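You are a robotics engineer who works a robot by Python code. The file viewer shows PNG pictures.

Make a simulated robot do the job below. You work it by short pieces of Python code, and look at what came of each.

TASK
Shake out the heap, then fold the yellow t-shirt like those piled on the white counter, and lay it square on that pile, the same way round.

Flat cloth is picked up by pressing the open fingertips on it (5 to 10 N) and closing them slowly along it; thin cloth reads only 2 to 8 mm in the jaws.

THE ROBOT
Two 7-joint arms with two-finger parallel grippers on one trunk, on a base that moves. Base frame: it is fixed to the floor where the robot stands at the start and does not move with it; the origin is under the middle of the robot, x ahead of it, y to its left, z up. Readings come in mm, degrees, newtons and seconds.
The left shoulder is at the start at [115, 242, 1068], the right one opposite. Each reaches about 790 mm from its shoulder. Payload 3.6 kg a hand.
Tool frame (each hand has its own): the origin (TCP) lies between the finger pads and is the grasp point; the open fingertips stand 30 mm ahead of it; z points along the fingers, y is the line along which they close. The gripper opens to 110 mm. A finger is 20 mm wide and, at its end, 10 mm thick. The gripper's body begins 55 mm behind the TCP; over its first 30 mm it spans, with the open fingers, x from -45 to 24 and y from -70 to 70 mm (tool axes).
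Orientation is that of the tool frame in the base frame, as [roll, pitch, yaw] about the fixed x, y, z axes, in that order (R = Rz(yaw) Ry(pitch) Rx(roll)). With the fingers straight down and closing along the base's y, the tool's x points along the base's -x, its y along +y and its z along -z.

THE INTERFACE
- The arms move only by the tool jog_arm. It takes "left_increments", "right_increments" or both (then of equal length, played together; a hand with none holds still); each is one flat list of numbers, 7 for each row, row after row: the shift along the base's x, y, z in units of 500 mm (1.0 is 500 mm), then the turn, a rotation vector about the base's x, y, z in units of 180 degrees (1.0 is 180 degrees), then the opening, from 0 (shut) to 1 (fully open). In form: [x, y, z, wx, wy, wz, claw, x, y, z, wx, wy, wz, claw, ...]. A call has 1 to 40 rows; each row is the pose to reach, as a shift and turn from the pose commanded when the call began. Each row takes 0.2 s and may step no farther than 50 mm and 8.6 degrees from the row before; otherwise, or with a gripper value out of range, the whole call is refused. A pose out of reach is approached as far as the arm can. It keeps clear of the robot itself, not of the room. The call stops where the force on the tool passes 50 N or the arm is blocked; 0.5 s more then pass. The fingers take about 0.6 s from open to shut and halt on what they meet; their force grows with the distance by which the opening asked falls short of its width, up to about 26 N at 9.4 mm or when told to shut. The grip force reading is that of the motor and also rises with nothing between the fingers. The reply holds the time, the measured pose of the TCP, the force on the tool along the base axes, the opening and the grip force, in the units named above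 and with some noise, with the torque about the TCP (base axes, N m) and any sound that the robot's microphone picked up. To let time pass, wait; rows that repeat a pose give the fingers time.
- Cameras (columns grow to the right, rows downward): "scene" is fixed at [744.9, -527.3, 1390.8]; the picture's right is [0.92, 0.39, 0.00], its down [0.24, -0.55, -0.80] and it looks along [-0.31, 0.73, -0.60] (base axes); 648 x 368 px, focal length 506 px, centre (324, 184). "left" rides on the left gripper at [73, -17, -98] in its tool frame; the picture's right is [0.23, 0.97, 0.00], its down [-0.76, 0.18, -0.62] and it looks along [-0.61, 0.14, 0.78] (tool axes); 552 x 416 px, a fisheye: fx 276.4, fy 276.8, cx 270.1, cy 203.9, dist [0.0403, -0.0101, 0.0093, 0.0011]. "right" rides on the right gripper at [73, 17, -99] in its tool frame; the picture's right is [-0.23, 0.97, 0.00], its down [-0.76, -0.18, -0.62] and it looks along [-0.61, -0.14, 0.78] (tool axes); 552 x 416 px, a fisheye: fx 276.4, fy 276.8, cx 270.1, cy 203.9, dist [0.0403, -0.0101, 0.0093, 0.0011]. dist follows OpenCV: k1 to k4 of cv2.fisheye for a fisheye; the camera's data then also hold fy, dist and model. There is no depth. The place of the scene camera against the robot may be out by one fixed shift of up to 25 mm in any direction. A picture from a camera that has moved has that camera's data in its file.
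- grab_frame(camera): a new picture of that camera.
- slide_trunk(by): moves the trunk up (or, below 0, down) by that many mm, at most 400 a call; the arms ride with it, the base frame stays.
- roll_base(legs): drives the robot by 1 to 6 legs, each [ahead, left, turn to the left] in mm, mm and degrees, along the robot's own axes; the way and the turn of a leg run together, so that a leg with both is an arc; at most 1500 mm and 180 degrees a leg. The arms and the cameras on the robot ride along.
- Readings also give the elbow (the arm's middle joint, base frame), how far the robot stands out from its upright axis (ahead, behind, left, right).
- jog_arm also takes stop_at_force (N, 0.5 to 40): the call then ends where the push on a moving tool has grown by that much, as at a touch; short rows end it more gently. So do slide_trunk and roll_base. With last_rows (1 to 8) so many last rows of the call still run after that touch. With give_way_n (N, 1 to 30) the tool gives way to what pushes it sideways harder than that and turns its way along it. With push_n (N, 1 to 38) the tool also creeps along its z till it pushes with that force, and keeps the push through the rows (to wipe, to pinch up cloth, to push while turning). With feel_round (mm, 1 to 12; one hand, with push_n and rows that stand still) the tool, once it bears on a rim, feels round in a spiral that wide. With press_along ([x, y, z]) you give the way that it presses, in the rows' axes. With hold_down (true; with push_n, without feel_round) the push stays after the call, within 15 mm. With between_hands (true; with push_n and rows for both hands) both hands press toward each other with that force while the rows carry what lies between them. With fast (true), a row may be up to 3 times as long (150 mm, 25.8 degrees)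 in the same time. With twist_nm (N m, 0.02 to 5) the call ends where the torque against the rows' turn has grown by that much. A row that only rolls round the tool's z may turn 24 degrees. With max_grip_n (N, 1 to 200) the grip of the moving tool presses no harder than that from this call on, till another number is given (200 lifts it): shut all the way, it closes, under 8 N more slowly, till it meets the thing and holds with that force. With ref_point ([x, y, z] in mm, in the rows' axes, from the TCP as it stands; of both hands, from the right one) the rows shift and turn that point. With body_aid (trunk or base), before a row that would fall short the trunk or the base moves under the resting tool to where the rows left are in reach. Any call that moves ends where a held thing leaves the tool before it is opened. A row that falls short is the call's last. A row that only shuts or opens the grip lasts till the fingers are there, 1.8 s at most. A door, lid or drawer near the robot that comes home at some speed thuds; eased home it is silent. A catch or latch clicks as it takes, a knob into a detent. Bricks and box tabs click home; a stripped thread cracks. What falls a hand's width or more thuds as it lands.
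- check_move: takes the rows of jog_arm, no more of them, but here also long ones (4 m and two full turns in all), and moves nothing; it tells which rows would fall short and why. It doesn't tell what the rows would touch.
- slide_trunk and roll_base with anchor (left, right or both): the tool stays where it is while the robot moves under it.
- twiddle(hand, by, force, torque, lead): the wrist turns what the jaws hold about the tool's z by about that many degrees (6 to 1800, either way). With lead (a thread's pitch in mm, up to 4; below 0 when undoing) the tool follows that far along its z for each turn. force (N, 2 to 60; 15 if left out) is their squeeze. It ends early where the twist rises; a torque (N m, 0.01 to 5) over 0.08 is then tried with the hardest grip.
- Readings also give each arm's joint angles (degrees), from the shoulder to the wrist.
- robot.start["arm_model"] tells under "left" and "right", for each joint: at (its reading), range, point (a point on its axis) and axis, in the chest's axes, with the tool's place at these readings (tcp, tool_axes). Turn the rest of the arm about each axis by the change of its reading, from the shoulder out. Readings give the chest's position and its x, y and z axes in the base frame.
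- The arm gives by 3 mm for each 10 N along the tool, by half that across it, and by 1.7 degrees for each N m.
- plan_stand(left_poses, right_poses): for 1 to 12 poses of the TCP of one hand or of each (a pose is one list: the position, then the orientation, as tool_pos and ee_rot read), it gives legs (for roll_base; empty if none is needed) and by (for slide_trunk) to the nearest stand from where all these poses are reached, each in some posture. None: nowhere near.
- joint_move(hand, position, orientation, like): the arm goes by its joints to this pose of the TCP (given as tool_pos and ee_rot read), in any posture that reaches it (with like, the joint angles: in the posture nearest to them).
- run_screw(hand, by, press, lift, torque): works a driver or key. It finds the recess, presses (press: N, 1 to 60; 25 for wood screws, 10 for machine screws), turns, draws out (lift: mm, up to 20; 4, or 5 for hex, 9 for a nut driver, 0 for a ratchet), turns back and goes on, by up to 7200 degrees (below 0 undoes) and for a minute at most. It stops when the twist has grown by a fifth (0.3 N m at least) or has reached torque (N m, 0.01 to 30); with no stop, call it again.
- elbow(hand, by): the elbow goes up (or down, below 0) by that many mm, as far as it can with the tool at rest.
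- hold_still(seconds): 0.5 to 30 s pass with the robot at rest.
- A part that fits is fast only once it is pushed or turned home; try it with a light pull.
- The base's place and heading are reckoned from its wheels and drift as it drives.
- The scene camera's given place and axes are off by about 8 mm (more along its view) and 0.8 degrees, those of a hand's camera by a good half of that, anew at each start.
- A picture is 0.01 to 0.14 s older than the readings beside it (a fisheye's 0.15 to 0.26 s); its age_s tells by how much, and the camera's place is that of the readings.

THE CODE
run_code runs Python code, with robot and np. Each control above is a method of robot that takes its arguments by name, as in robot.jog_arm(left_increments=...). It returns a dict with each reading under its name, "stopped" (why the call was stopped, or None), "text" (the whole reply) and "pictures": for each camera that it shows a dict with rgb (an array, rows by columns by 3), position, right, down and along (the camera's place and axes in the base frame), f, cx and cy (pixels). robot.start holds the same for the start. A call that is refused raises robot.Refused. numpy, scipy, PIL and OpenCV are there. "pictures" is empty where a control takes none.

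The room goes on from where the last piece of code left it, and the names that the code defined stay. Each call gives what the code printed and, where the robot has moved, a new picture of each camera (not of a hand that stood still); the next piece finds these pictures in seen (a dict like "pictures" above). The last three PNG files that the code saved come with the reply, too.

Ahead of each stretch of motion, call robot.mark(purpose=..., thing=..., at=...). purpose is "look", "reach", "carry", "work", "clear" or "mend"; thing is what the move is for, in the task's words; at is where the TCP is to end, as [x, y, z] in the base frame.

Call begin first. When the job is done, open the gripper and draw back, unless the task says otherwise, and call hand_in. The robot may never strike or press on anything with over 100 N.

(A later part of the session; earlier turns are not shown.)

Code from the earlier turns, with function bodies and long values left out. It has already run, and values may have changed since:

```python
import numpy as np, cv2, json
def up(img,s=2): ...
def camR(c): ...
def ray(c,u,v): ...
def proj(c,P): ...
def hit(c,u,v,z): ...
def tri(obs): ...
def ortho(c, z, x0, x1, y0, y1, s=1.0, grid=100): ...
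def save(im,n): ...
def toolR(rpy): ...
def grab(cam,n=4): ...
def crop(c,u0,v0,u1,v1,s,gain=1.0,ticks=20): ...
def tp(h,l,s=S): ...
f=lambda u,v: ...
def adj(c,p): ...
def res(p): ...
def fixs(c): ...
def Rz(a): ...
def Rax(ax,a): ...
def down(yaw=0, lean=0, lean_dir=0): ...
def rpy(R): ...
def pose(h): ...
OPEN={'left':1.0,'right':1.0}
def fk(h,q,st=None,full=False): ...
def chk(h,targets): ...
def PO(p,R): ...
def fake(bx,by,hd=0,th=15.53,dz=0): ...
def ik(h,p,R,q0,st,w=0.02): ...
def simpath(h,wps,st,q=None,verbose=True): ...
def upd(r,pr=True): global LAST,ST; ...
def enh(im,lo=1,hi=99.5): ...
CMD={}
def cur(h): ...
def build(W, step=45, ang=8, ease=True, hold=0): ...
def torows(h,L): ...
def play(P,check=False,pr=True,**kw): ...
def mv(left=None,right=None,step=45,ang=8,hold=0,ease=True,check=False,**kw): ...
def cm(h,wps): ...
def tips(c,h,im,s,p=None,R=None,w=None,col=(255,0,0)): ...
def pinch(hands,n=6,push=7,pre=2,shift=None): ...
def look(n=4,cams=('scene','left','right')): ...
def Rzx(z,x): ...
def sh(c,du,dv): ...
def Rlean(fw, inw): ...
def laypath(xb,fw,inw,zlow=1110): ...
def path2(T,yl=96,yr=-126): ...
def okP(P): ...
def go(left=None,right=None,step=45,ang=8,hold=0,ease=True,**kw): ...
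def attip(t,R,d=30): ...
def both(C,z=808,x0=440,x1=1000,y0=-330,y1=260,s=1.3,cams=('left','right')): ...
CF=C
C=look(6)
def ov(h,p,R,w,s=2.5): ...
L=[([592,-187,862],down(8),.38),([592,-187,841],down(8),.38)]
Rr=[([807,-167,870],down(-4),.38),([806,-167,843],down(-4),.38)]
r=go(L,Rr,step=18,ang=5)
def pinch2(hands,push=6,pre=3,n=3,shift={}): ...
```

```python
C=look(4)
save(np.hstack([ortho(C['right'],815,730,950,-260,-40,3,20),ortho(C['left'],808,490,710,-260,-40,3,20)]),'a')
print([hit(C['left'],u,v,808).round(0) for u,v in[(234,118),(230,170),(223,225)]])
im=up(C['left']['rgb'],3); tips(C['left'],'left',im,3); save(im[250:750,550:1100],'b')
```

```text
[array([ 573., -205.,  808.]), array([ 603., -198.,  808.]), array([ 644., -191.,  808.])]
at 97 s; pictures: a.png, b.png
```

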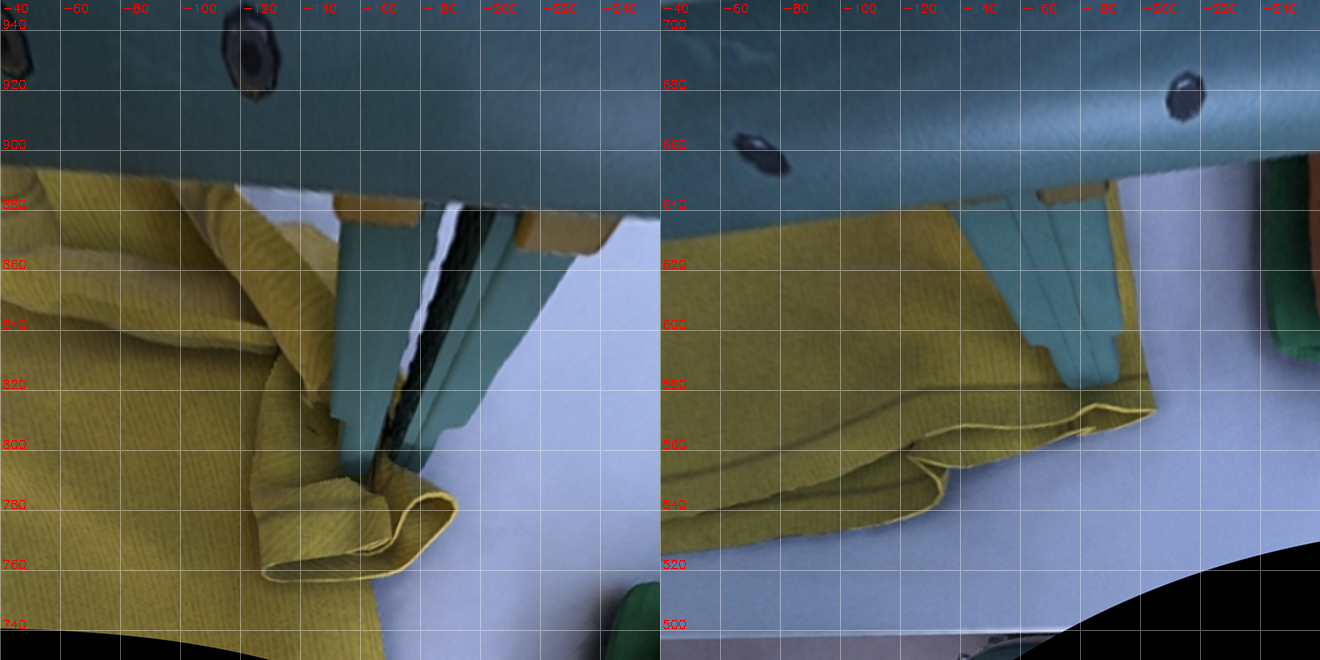

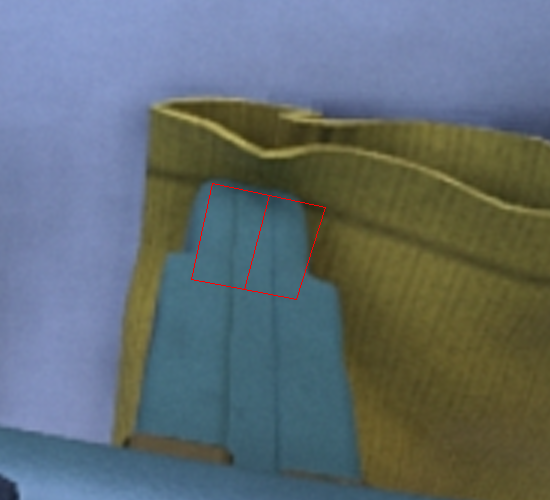

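```python
OFF={'left':(-5.0,-1.5),'right':(1.5,1.5)}
def look(n=4,cams=('scene','left','right')):
    C={k:grab(k,n) for k in cams}
    for k in C:
        if k=='scene': C[k]=fixs(C[k])
        else: C[k]['cx']+=OFF[k][0]; C[k]['cy']+=OFF[k][1]
    return C
Rt=down(8,5.5,98)
L=[(attip([592,-182,820],down(8,2,98)),down(8,2,98),.12),(attip([592,-185,822],Rt),Rt,.31),(attip([592,-185,811],Rt),Rt,.31)]
robot.mark(purpose='mend',thing='yellow t-shirt (right hem corner)',at=L[-1][0].tolist())
r=go(L,None,step=8,ang=3)
C=look(2,('left',)); save(up(C['left']['rgb'],3)[150:750,450:1200],'a')
```

```text
t 98.8 stopped: None
  left [593.2, -187.0, 838.9] [174.2, -0.3, -171.7] F [-0.2, 0.1, 0.1] w 33.9 0.1 q [110.0, -24.0, -104.0, 68.0, 132.0, -100.0, 128.0] elb [564.0, 76.0, 1086.0]
  right [804.1, -166.7, 837.7] [-179.9, 0.1, 175.9] F [0.4, 0.6, 5.4] w 5.3 3.6 q [107.0, 24.0, -100.0, 72.0, -116.0, 97.0, -158.0] elb [591.0, -359.0, 1070.0]
   left joints allow a turn about the tool's z of: [320.0, -40.0] | robot x, y, heading: [176.9, -16.7, 0.8] | chest position: [272.2, -18.2, 1074.5]
at 99 s; pictures: scene, left, a.png
```

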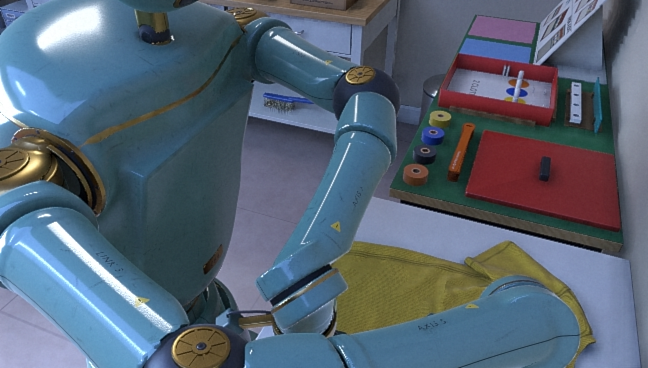

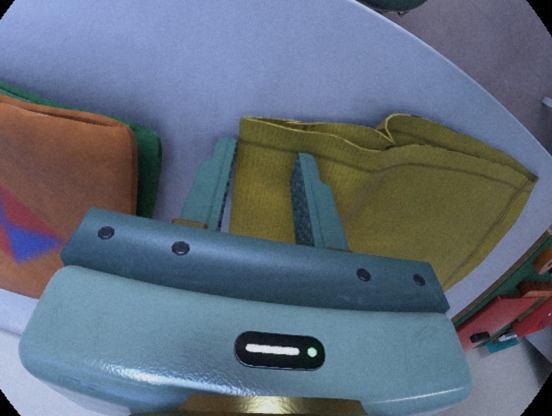

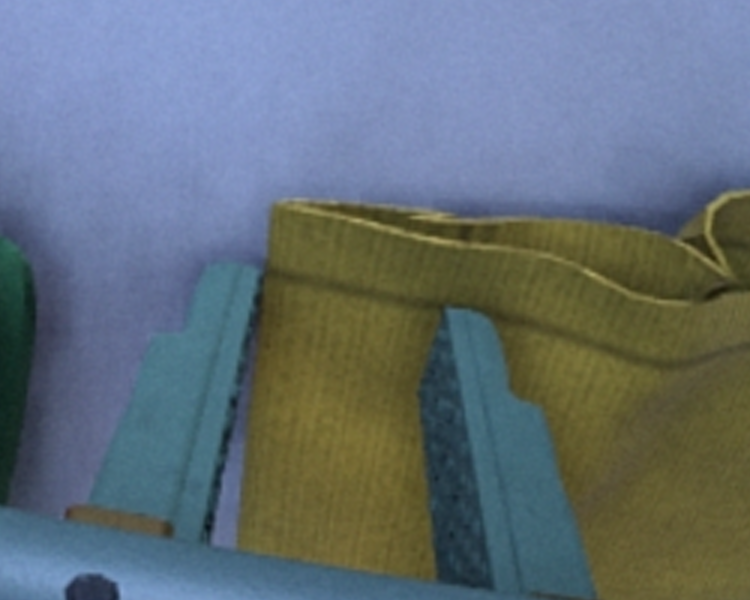

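```python
robot.mark(purpose='work',thing='yellow t-shirt (right hem corner)',at=[592,-187,835])
pinch2(['left'],push=7,pre=4,n=3)
```

```text
t 101.6 stopped: None
  left [592.7, -187.0, 837.5] [174.3, 0.0, -171.8] F [0.2, -1.1, 6.0] w 4.4 26.3 q [110.0, -24.0, -104.0, 68.0, 132.0, -100.0, 128.0] elb [564.0, 76.0, 1086.0]
  right [803.9, -166.8, 837.7] [-179.9, 0.1, 175.9] F [0.8, 0.7, 5.1] w 5.3 4.0 q [107.0, 24.0, -100.0, 72.0, -116.0, 97.0, -158.0] elb [591.0, -359.0, 1070.0]
   left joints allow a turn about the tool's z of: [320.0, -40.0] | robot x, y, heading: [176.9, -16.7, 0.8] | chest position: [271.9, -18.2, 1074.5]
at 102 s; pictures: scene, left
```

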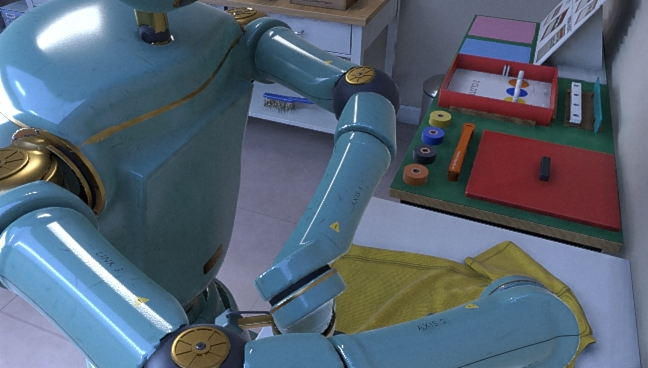

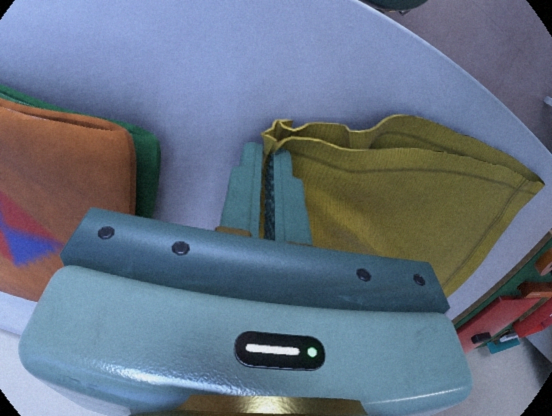

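```python
L=[(attip([580,-180,818],down(5,2,98)),down(5,2,98),0),(attip([563,-179,818],down(3)),down(3),0)]
Rr=[(attip([815,-195,825],down(-4)),down(-4),0),(attip([828,-226,822],down(-4)),down(-4),0)]
robot.mark(purpose='work',thing='yellow t-shirt (spread the right side)',at=Rr[-1][0].tolist())
r=go(L,Rr,step=14,ang=4)
C=look(4); save(both(C),'a'); save(ortho(C['scene'],808,440,1000,-300,300,1.5,50),'b')
```

```text
t 103.3 stopped: None
  left [563.0, -178.8, 845.0] [-179.9, 0.1, -176.9] F [0.9, -0.2, 0.4] w 4.2 26.1 q [111.0, -18.0, -101.0, 83.0, 125.0, -93.0, 130.0] elb [577.0, 105.0, 1093.0]
  right [828.7, -226.7, 849.9] [179.8, -0.2, 176.0] F [-0.9, 0.4, 0.0] w 4.8 2.8 q [108.0, 28.0, -102.0, 66.0, -113.0, 98.0, -169.0] elb [584.0, -378.0, 1078.0]
   left joints allow a turn about the tool's z of: [330.0, -50.0] | right joints allow a turn about the tool's z of: [360.0, 0.0] | robot x, y, heading: [176.9, -16.7, 0.8] | chest position: [272.6, -18.3, 1074.4]
at 105 s; pictures: scene, right, left, a.png, b.png
```

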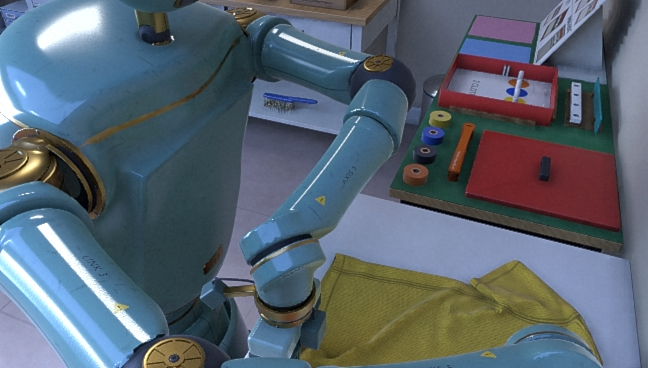

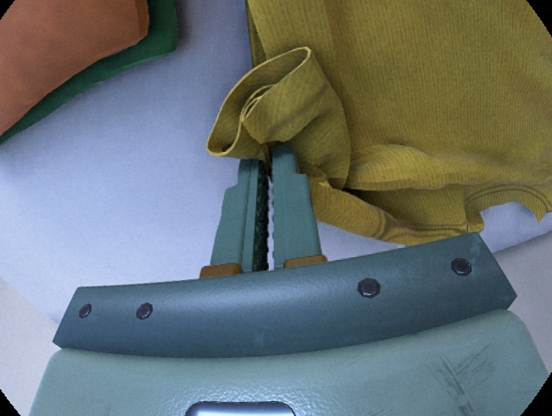

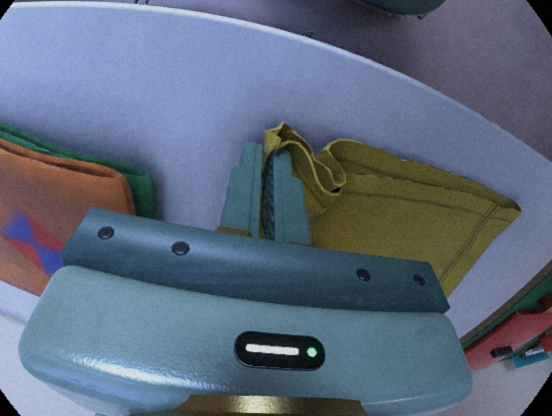

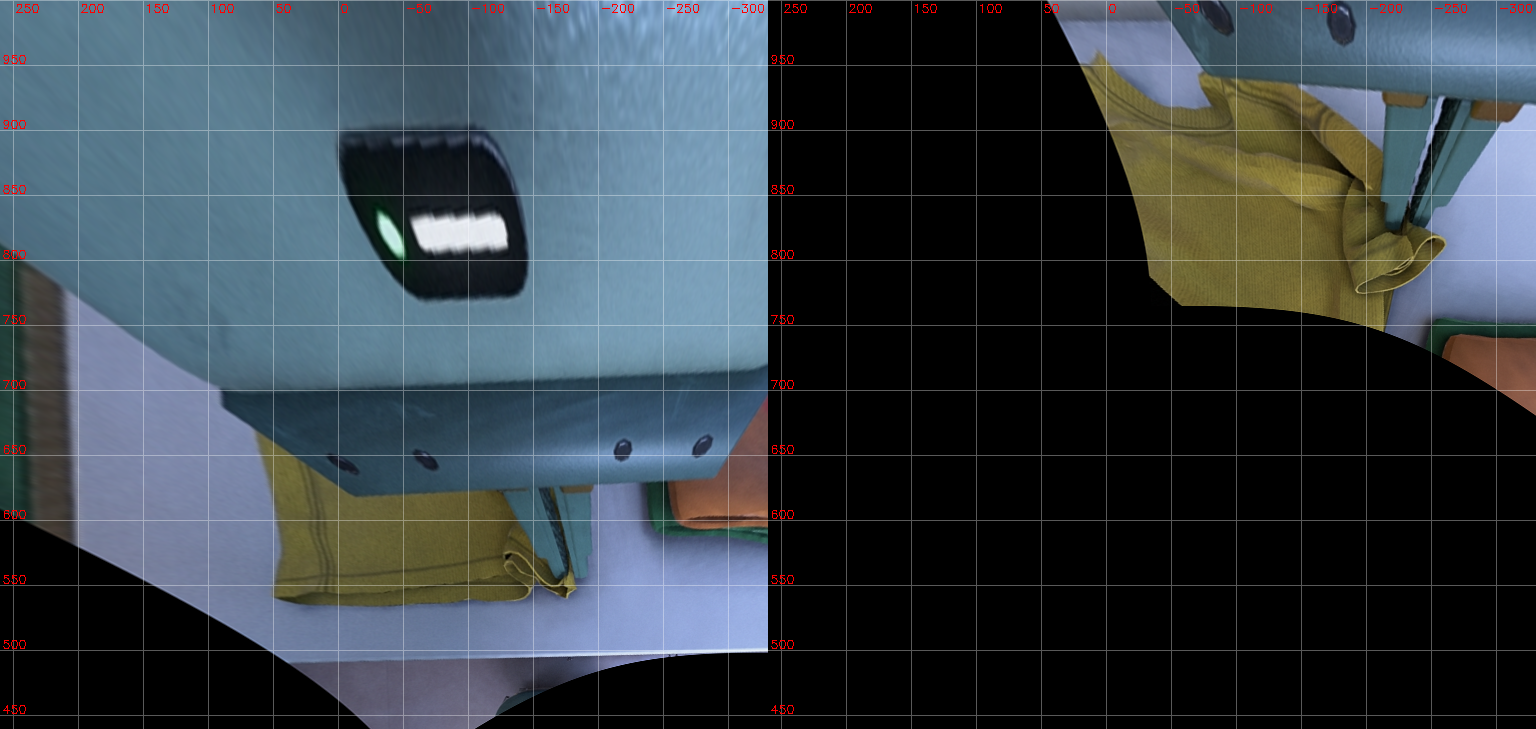

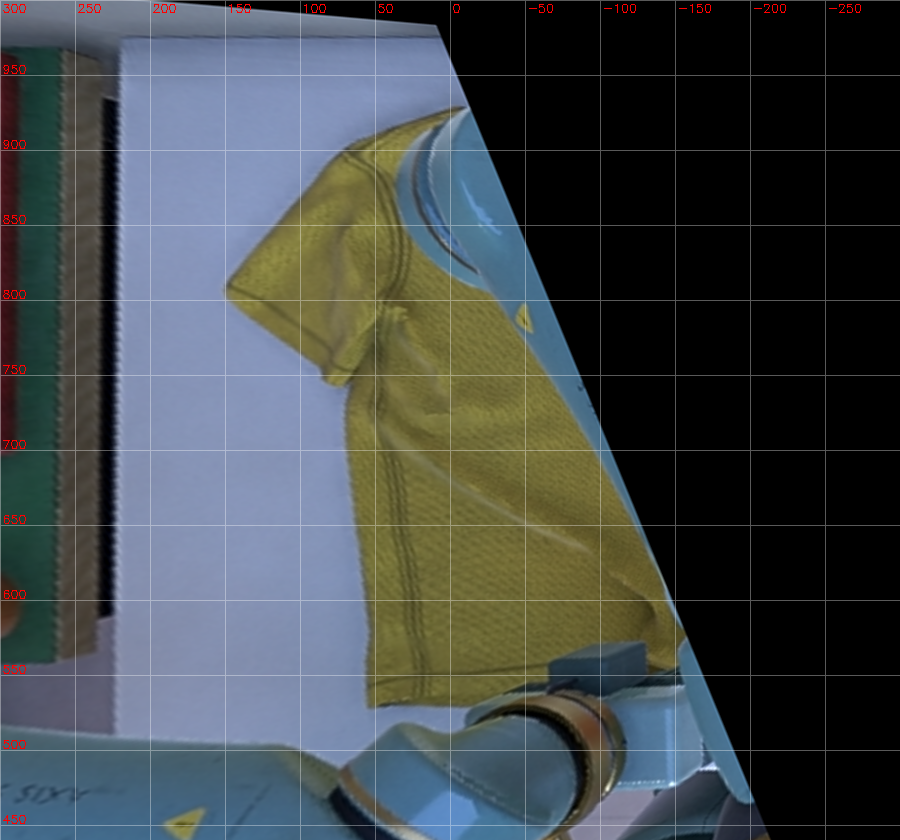

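```python
p,R=cur('right')
Rr=[(p+[0,0,-2],R,.3),(p+[2,-4,30],down(-8),.36),([835,-200,915],down(-15,8,0),.45)]
robot.mark(purpose='mend',thing='yellow t-shirt (right shoulder)',at=[835,-200,915])
P=build({'right':Rr[1:]},22,6); P['right']=[(p,R,.3)]+[(a,b,max(g,.3)) for a,b,g in P['right']]
print(okP(P)); play(P)
C=look(6,('right','scene')); save(up(enh(C['right']['rgb']),2.5)[:700],'a'); save(ortho(C['right'],812,740,990,-320,30,3,50),'b')
```

```text
(True, 'every row is in reach')
t 107.1 stopped: None
  left [562.7, -179.0, 844.8] [-179.9, 0.0, -176.9] F [0.0, 0.0, 0.2] w 4.2 26.2 q [111.0, -18.0, -101.0, 83.0, 125.0, -93.0, 130.0] elb [577.0, 105.0, 1092.0]
  right [835.2, -201.0, 912.8] [177.8, 7.6, 164.7] F [0.1, -0.3, 0.1] w 47.7 0.2 q [114.0, 29.0, -99.0, 72.0, -117.0, 98.0, -151.0] elb [581.0, -380.0, 1108.0]
   right joints allow a turn about the tool's z of: [340.0, -20.0] | robot x, y, heading: [176.9, -16.7, 0.8] | chest position: [272.6, -18.5, 1074.4]
at 107 s; pictures: scene, right, a.png, b.png
```

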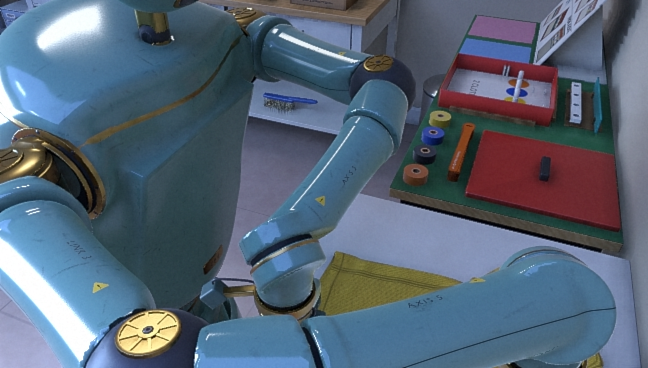

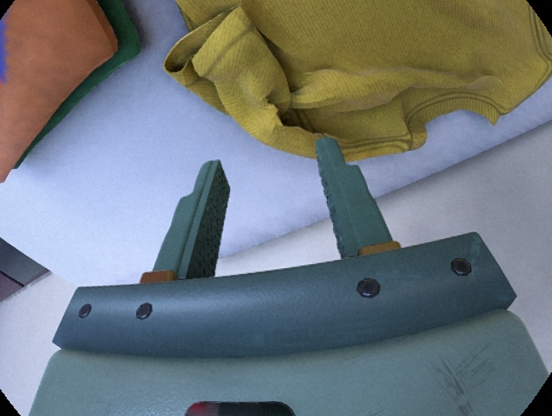

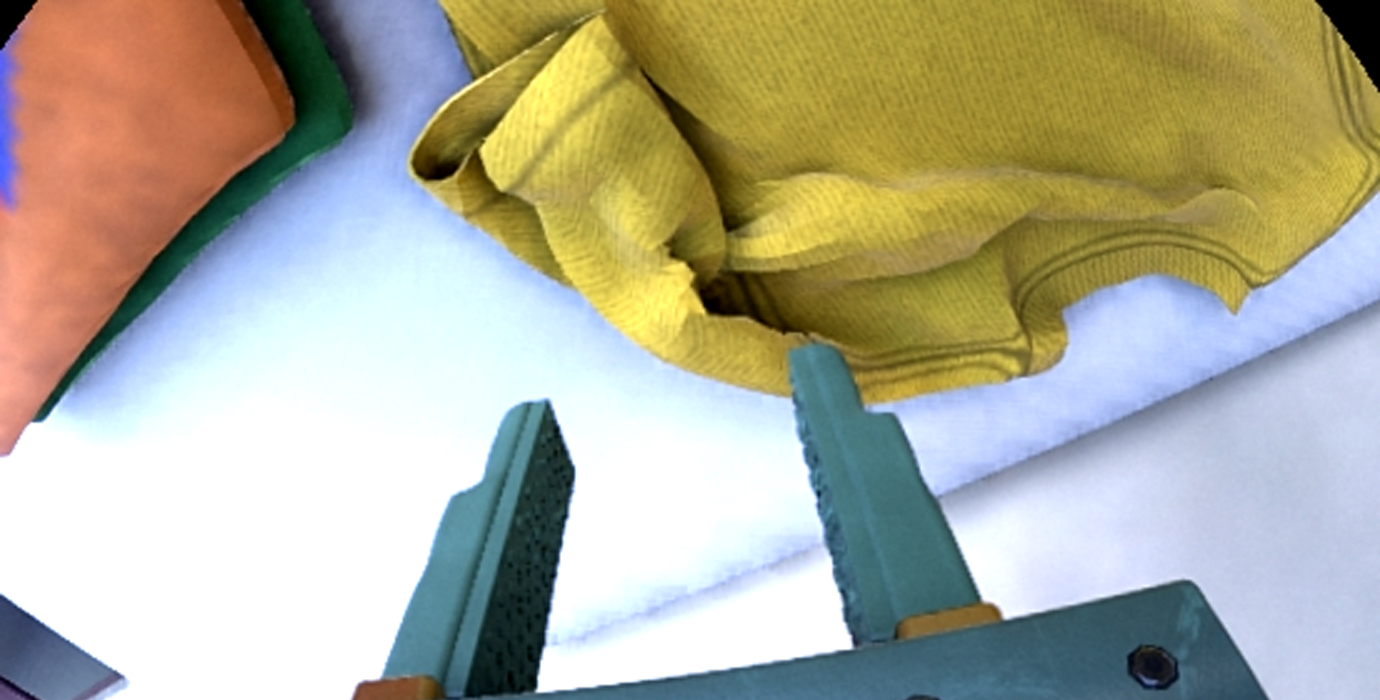

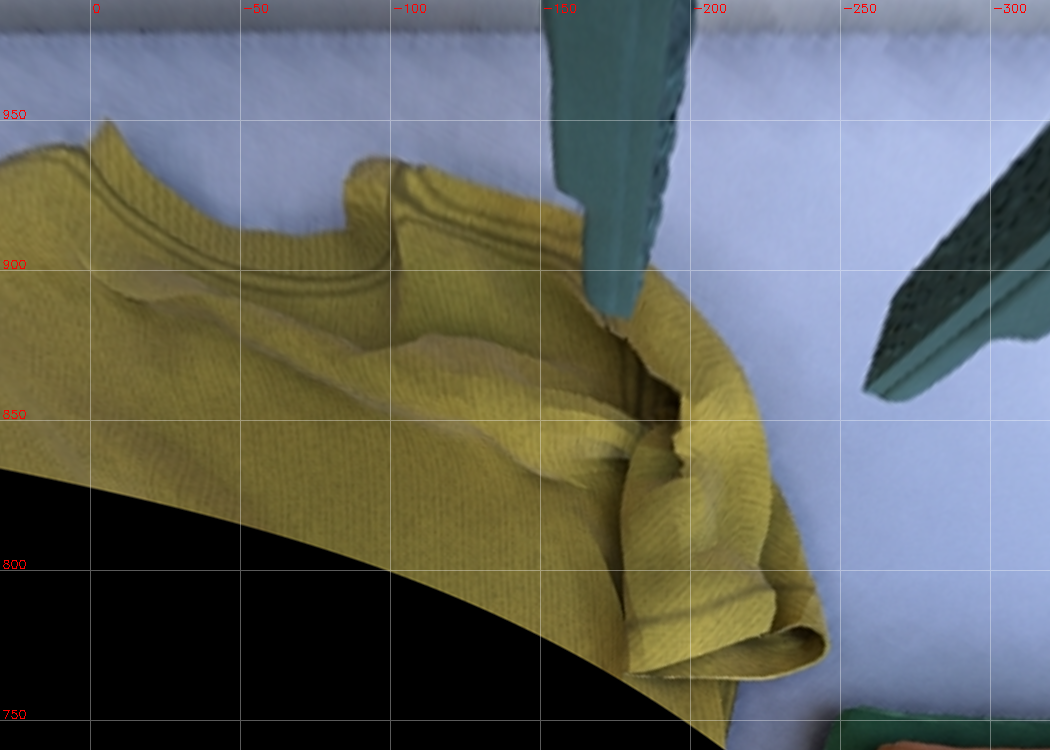

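```python
C0=C
robot.mark(purpose='mend',thing='yellow t-shirt (right sleeve)',at=[785,-190,880])
go(None,[([790,-192,882],down(-6),.36)],step=25,ang=5)
C=look(6,('right',)); save(up(enh(C['right']['rgb']),2.5)[:700],'a')
```

```text
t 109.0 stopped: None
  left [562.7, -178.9, 844.8] [-179.9, 0.0, -176.9] F [-0.1, 0.0, 0.2] w 4.2 25.9 q [111.0, -18.0, -101.0, 83.0, 125.0, -93.0, 130.0] elb [577.0, 105.0, 1092.0]
  right [790.2, -192.6, 879.2] [180.0, -0.2, 174.1] F [0.0, 0.1, 0.1] w 38.5 0.1 q [112.0, 30.0, -101.0, 79.0, -114.0, 101.0, -157.0] elb [579.0, -388.0, 1098.0]
   right joints allow a turn about the tool's z of: [350.0, -10.0] | robot x, y, heading: [176.9, -16.7, 0.8] | chest position: [272.5, -18.4, 1074.4]
at 109 s; pictures: scene, right, a.png
```

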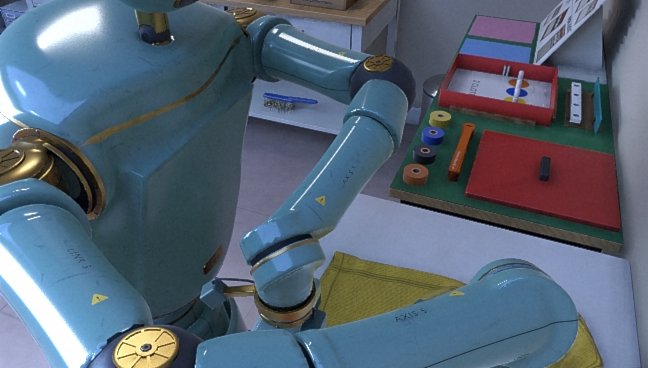

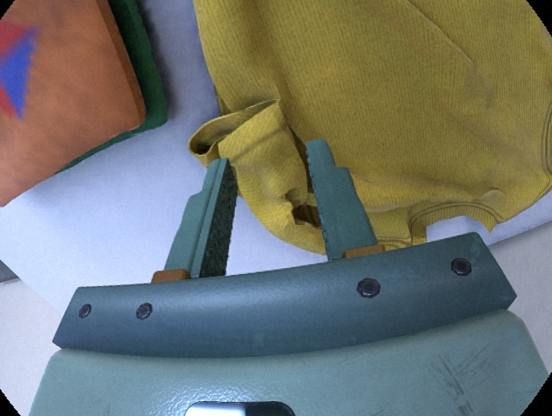

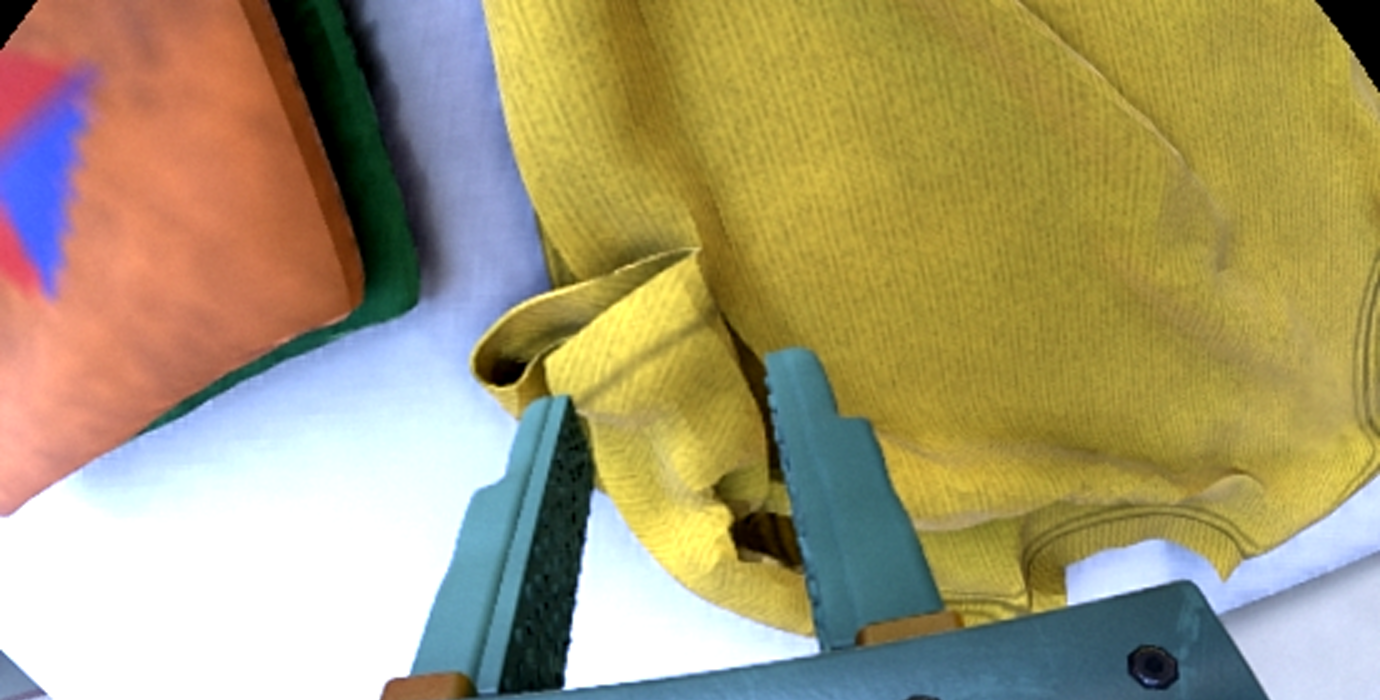

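```python
g=lambda u,v:((u+.5)/2.5-.5,(v+.5)/2.5-.5)
for n,a,b in [('crease end',(604,13),(698,248)),('crease stitch',(630,62),(720,308)),('upper fold',(482,150),(546,362)),('lobe',(411,160),(472,357)),('notch',(659,246),(712,488)),('ridge',(690,320),(728,520)),('hpsL',(1236,314),(1226,580)),('stR',(1027,360),(1027,600)),('pile corner',(294,125),(362,305))]:
    print(n,tri([(C0['right'],*g(*a)),(C['right'],*g(*b))]))
print([hit(C['right'],*g(u,v),z).round(0) for u,v,z in[(762,430,820),(768,480,820),(540,220,810),(490,50,815)]])
```

```text
crease end (array([ 766.1, -179.4,  815.5]), [1.1, 1.1])
crease stitch (array([ 779.3, -179.1,  824.2]), [0.5, 0.5])
upper fold (array([ 778.7, -223.3,  823.4]), [1.4, 1.4])
lobe (array([ 769.8, -239.3,  825.9]), [1.4, 1.4])
notch (array([ 823.5, -195.7,  831.6]), [0.3, 0.3])
ridge (array([ 871.9, -205.5,  785.5]), [2.1, 2.1])
hpsL (array([944.8, -11. , 817.3]), [1.0, 1.0])
stR (array([942.7, -96.8, 797.3]), [0.2, 0.2])
pile corner (array([ 743.9, -251.3,  839.5]), [1.1, 1.1])
[array([ 818., -180.,  820.]), array([ 834., -182.,  820.]), array([ 747., -215.,  810.]), array([ 705., -208.,  815.])]
at 109 s; pictures: none, as the robot has not moved
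```

```python
Rt=down(-4,8,-94)
robot.mark(purpose='reach',thing='yellow t-shirt (right sleeve)',at=attip([790,-190,815],Rt).tolist())
go(None,[(attip([790,-190,835],Rt),Rt,.31),(attip([790,-190,815],Rt),Rt,.31)],step=14,ang=5)
p,R=cur('right')
robot.mark(purpose='work',thing='yellow t-shirt (right sleeve)',at=p.tolist())
play({'right':[(p+[0,-2,0],R,.15),(p+[0,-4,0],R,0),(p+[0,-4,.5],R,0)]})
```

```text
t 110.8 stopped: None
  left [562.8, -178.9, 844.8] [-179.9, 0.0, -176.9] F [0.1, -0.1, 0.3] w 4.2 25.6 q [111.0, -18.0, -101.0, 83.0, 125.0, -93.0, 130.0] elb [577.0, 105.0, 1092.0]
  right [790.8, -185.7, 845.3] [-172.2, 0.1, 176.0] F [0.0, 0.1, -0.1] w 32.8 0.1 q [111.0, 24.0, -106.0, 76.0, -118.0, 102.0, -156.0] elb [590.0, -360.0, 1091.0]
   right joints allow a turn about the tool's z of: [350.0, -20.0] | robot x, y, heading: [176.9, -16.7, 0.8] | chest position: [272.6, -18.4, 1074.4]
t 112.0 stopped: None
  left [562.7, -178.9, 844.8] [-179.9, 0.0, -176.9] F [0.0, 0.1, 0.3] w 4.2 25.7 q [111.0, -18.0, -101.0, 83.0, 125.0, -93.0, 130.0] elb [577.0, 105.0, 1092.0]
  right [790.8, -189.7, 845.4] [-172.2, 0.0, 176.0] F [0.0, 0.5, 0.1] w 2.4 26.3 q [111.0, 25.0, -106.0, 76.0, -118.0, 102.0, -156.0] elb [589.0, -363.0, 1091.0]
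   right joints allow a turn about the tool's z of: [350.0, -20.0] | robot x, y, heading: [176.9, -16.7, 0.8] | chest position: [272.5, -18.4, 1074.4]
at 112 s; pictures: scene, right
```

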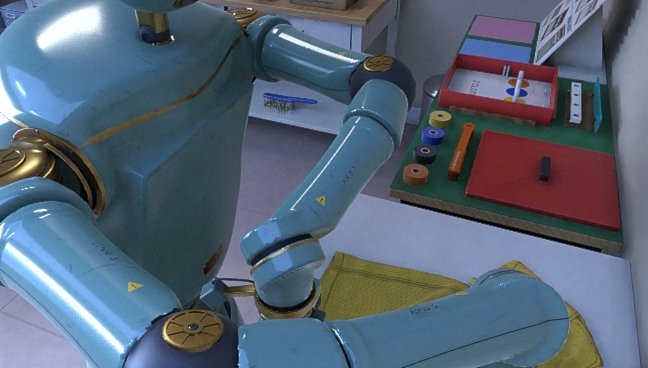

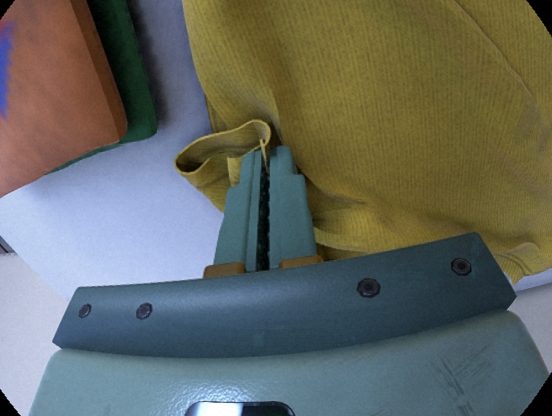

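```python
R1=down(-4,2,-94); R2=down(-4,8,86)
robot.mark(purpose='work',thing='yellow t-shirt (spread the right sleeve)',at=attip([824,-252,830],R2).tolist())
go(None,[(attip([798,-205,858],R1),R1,0),(attip([815,-238,856],R2),R2,0),(attip([824,-252,832],R2),R2,0)],step=18,ang=5)
C=look(4,('right','scene')); save(up(enh(C['right']['rgb']),2.5)[:700],'a'); save(ortho(C['right'],812,720,990,-330,30,2.5,50),'b')
```

```text
t 114.0 stopped: None
  left [562.7, -178.9, 844.9] [-179.9, 0.0, -176.9] F [-0.1, 0.1, 0.3] w 4.2 25.9 q [111.0, -18.0, -101.0, 83.0, 125.0, -93.0, 130.0] elb [577.0, 105.0, 1093.0]
  right [824.2, -256.3, 862.2] [172.1, 0.2, 175.6] F [0.0, -0.2, 0.1] w 2.4 26.2 q [108.0, 36.0, -99.0, 69.0, -107.0, 94.0, -172.0] elb [565.0, -416.0, 1079.0]
   right joints allow a turn about the tool's z of: [360.0, 0.0] | robot x, y, heading: [176.9, -16.7, 0.8] | chest position: [272.5, -18.4, 1074.4]
at 114 s; pictures: scene, right, a.png, b.png
```

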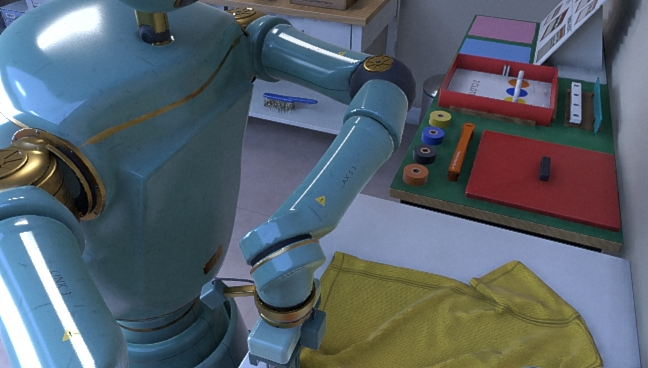

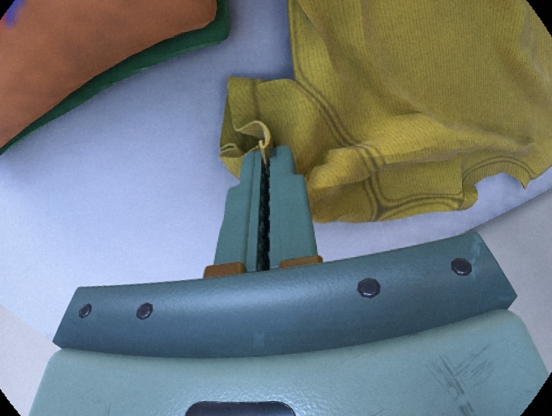

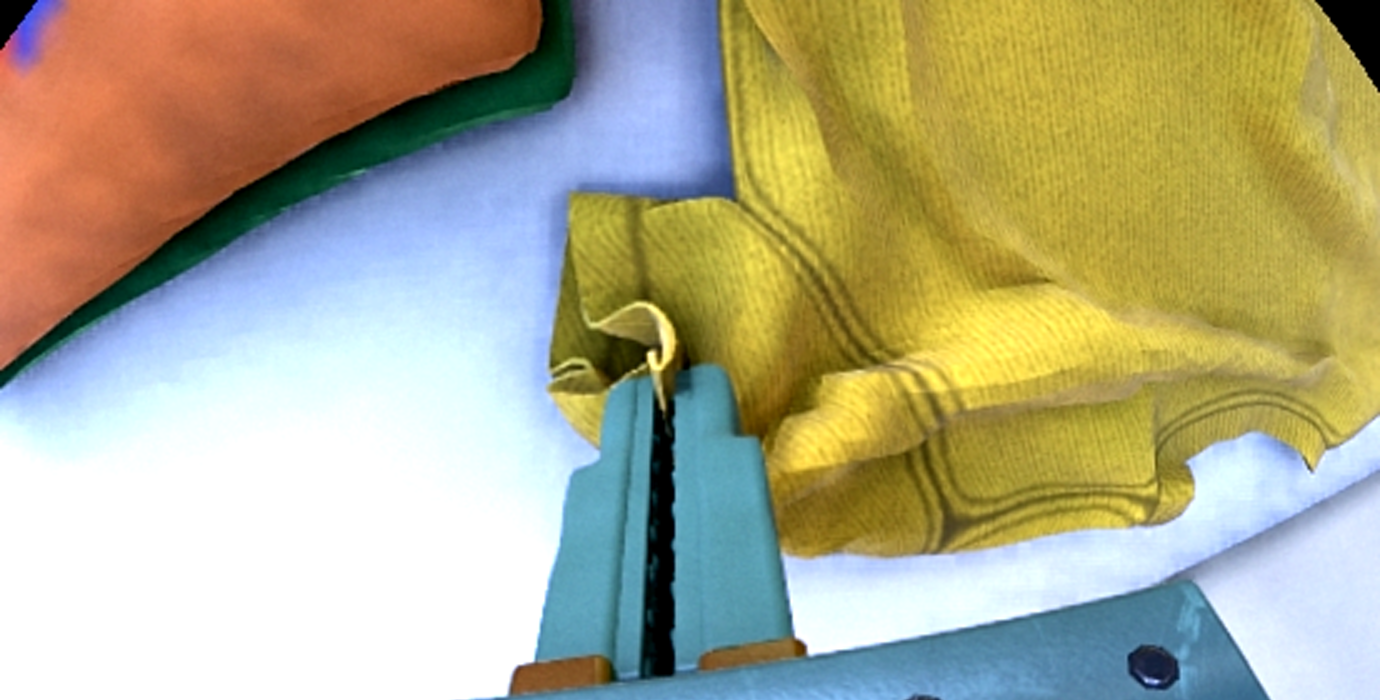

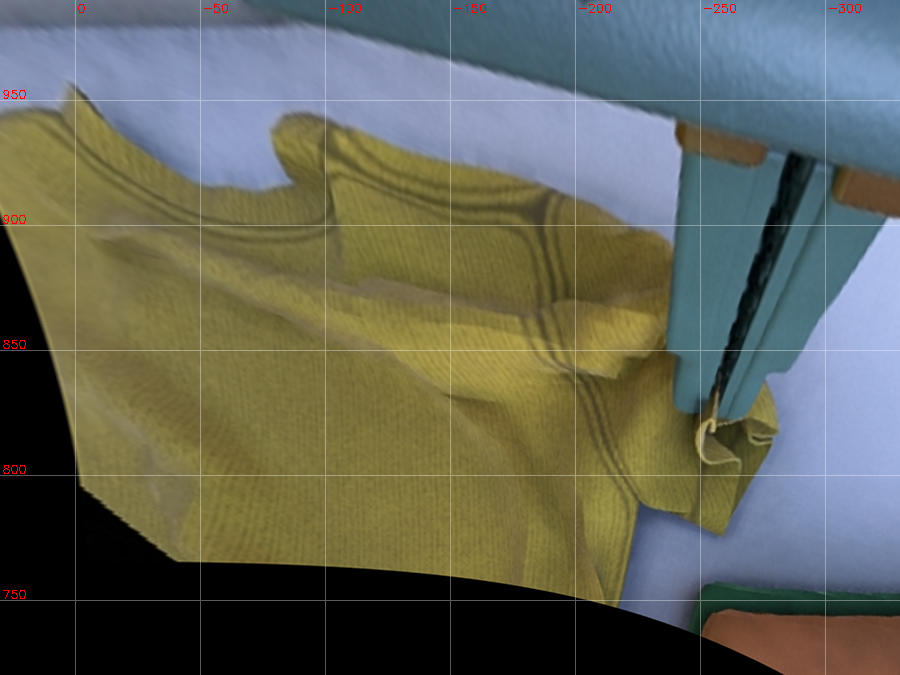

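```python
R2=down(-14,6,76)
robot.mark(purpose='work',thing='yellow t-shirt (spread the right sleeve)',at=attip([843,-281,826],R2).tolist())
go(None,[(attip([843,-281,826],R2),R2,0)],step=14,ang=5)
C=look(4); save(up(enh(C['right']['rgb']),2.5)[:700],'a'); save(both(C),'b'); save(ortho(C['scene'],808,440,1000,-300,300,1.5,50),'c')
```

```text
t 115.2 stopped: None
  left [562.9, -179.0, 844.9] [-179.9, 0.1, -176.9] F [0.8, -0.4, 0.3] w 4.2 25.7 q [111.0, -18.0, -101.0, 83.0, 125.0, -93.0, 130.0] elb [577.0, 105.0, 1093.0]
  right [841.9, -283.8, 855.3] [173.8, 0.0, 166.1] F [-0.7, 0.7, 0.1] w 2.4 25.3 q [108.0, 35.0, -100.0, 62.0, -108.0, 95.0, -168.0] elb [569.0, -410.0, 1075.0]
   right joints allow a turn about the tool's z of: [360.0, 0.0] | robot x, y, heading: [176.9, -16.7, 0.8] | chest position: [272.6, -18.4, 1074.4]
at 115 s; pictures: scene, right, a.png, b.png, c.png
```

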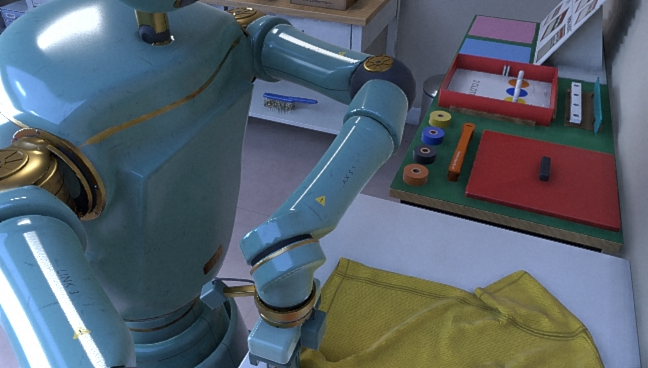

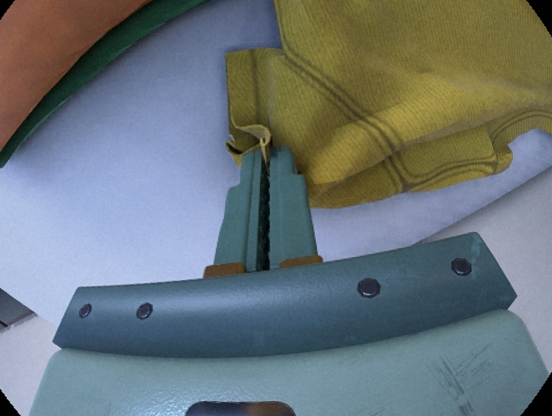

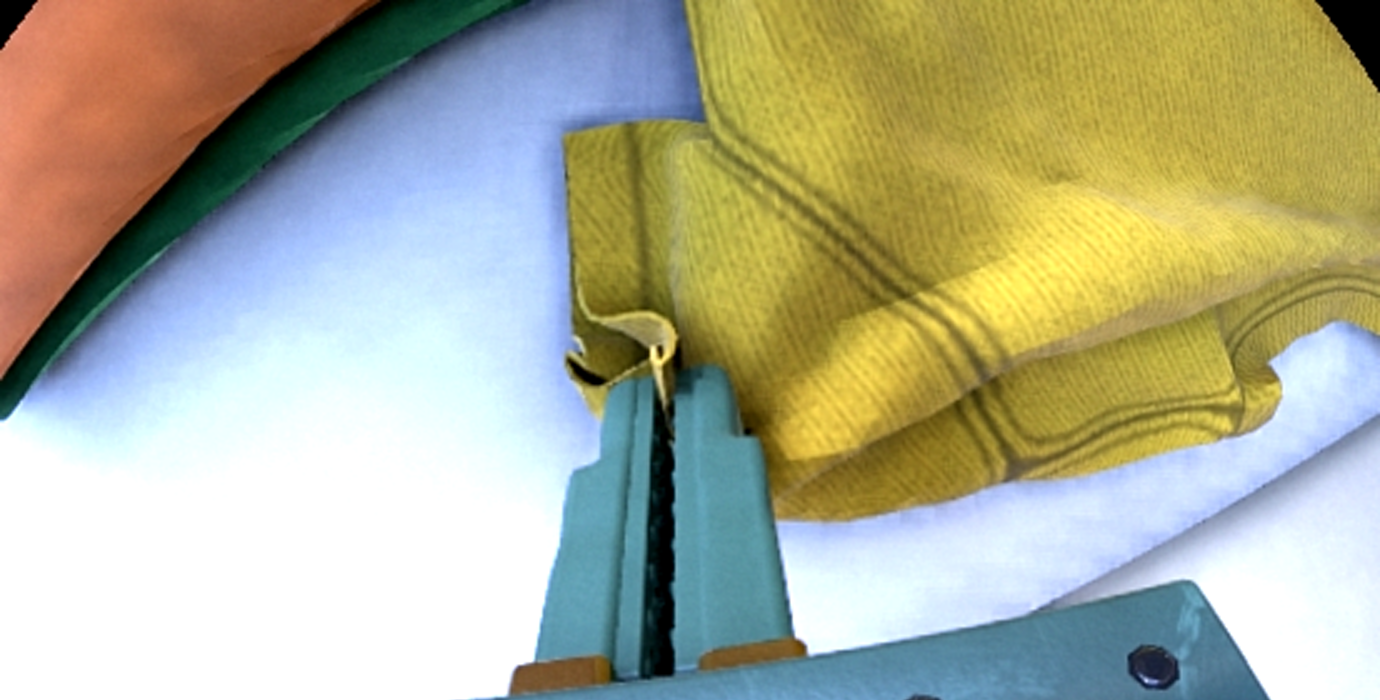

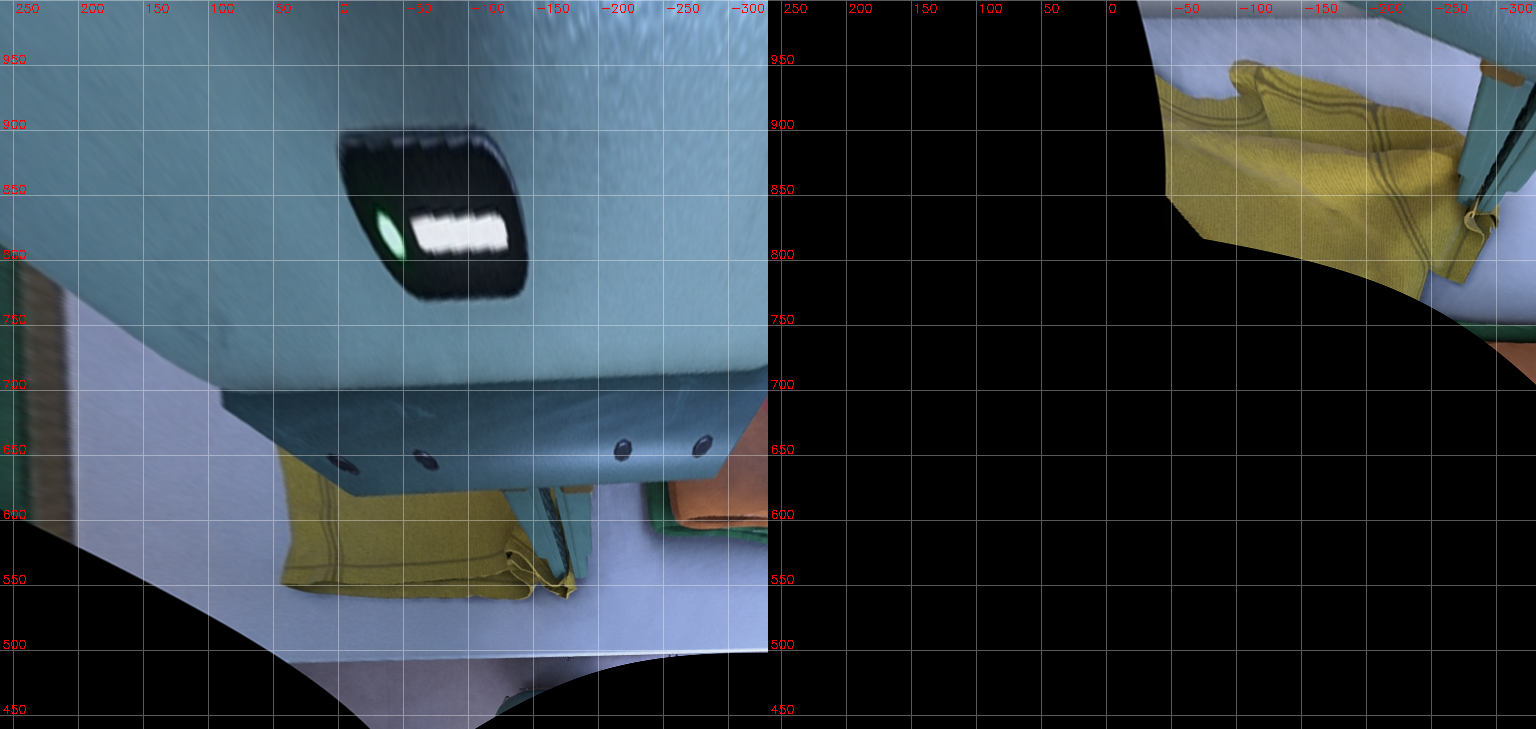

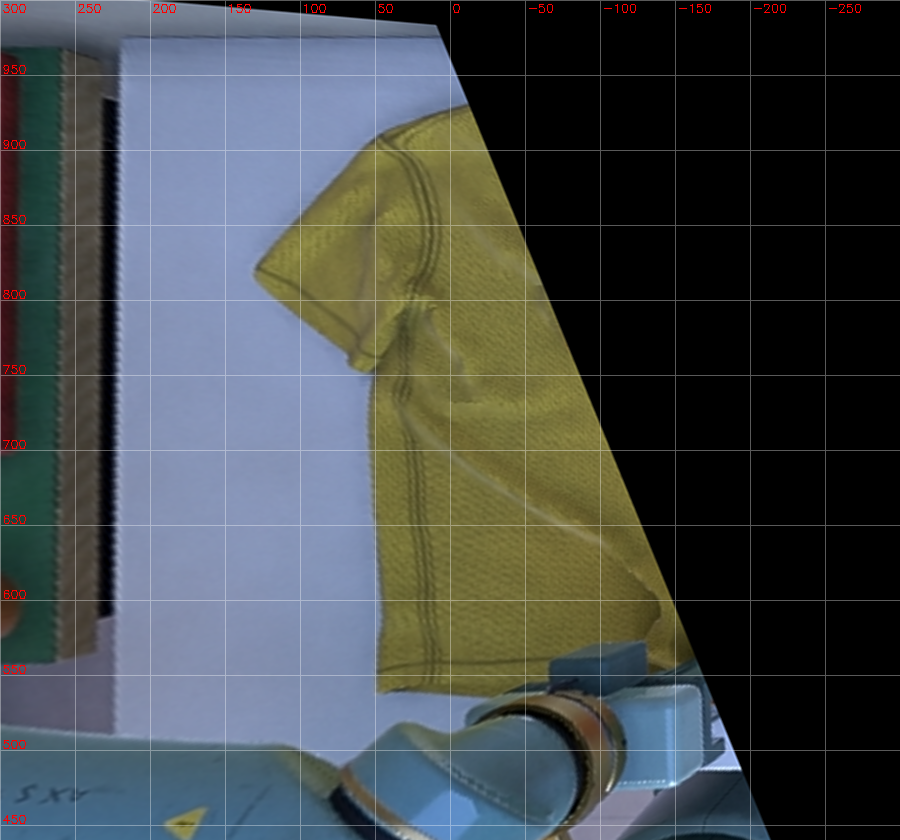

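```python
def Rro(yaw,fw,roll): # roll>0: fingertips toward -y ; fw>0: fingertips toward +x
    return Rax([1,0,0],-roll)@down(yaw,fw,0)
def rfold(roll,fw):
    Rs=[Rro(-10,fw*.3,0),Rro(-6,fw*.6,roll*.3),Rro(-3,fw*.9,roll*.7),Rro(0,fw,roll)]
    Rr=[(attip(t,R),R,0) for t,R in zip([[844,-235,878],[846,-170,900],[846,-108,878],[845,-70,832]],Rs)]
    Ls=[Rro(2,0,0),Rro(1,0,5),Rro(0,0,12),Rro(0,0,18)]
    L=[(attip(t,R),R,0) for t,R in zip([[561,-177,824],[559,-170,830],[559,-162,828],[559,-156,822]],Ls)]
    return L,Rr
for roll,fw in[(40,20),(35,15),(30,15),(45,25)]:
    L,Rr=rfold(roll,fw); print(roll,fw,okP(build({'left':L,'right':Rr},22,6)))
```

```text
40 20 (False, 'right hand would fall short: row 14, 15 (row 14: the arm would meet the other arm; short by 4.0 mm and 1.0 degrees; the last pose is in reach with the trunk moved by -50.0 mm; with body_aid the robot looks for a place from which the rows are in reach)')
35 15 (False, 'right hand would fall short: row 13, 14 (row 13: the arm would meet the other arm; short by 4.0 mm and 1.0 degrees; the last pose is in reach with the trunk moved by -100.0 mm; with body_aid the robot looks for a place from which the rows are in reach)')
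30 15 (True, 'every row is in reach')
45 25 (False, 'right hand would fall short: row 14, 15 (row 14: the arm would meet the other arm; short by 5.0 mm and 1.0 degrees; the last pose is in reach with the trunk moved by -50.0 mm; with body_aid the robot looks for a place from which the rows are in reach)')
at 115 s; pictures: scene
```

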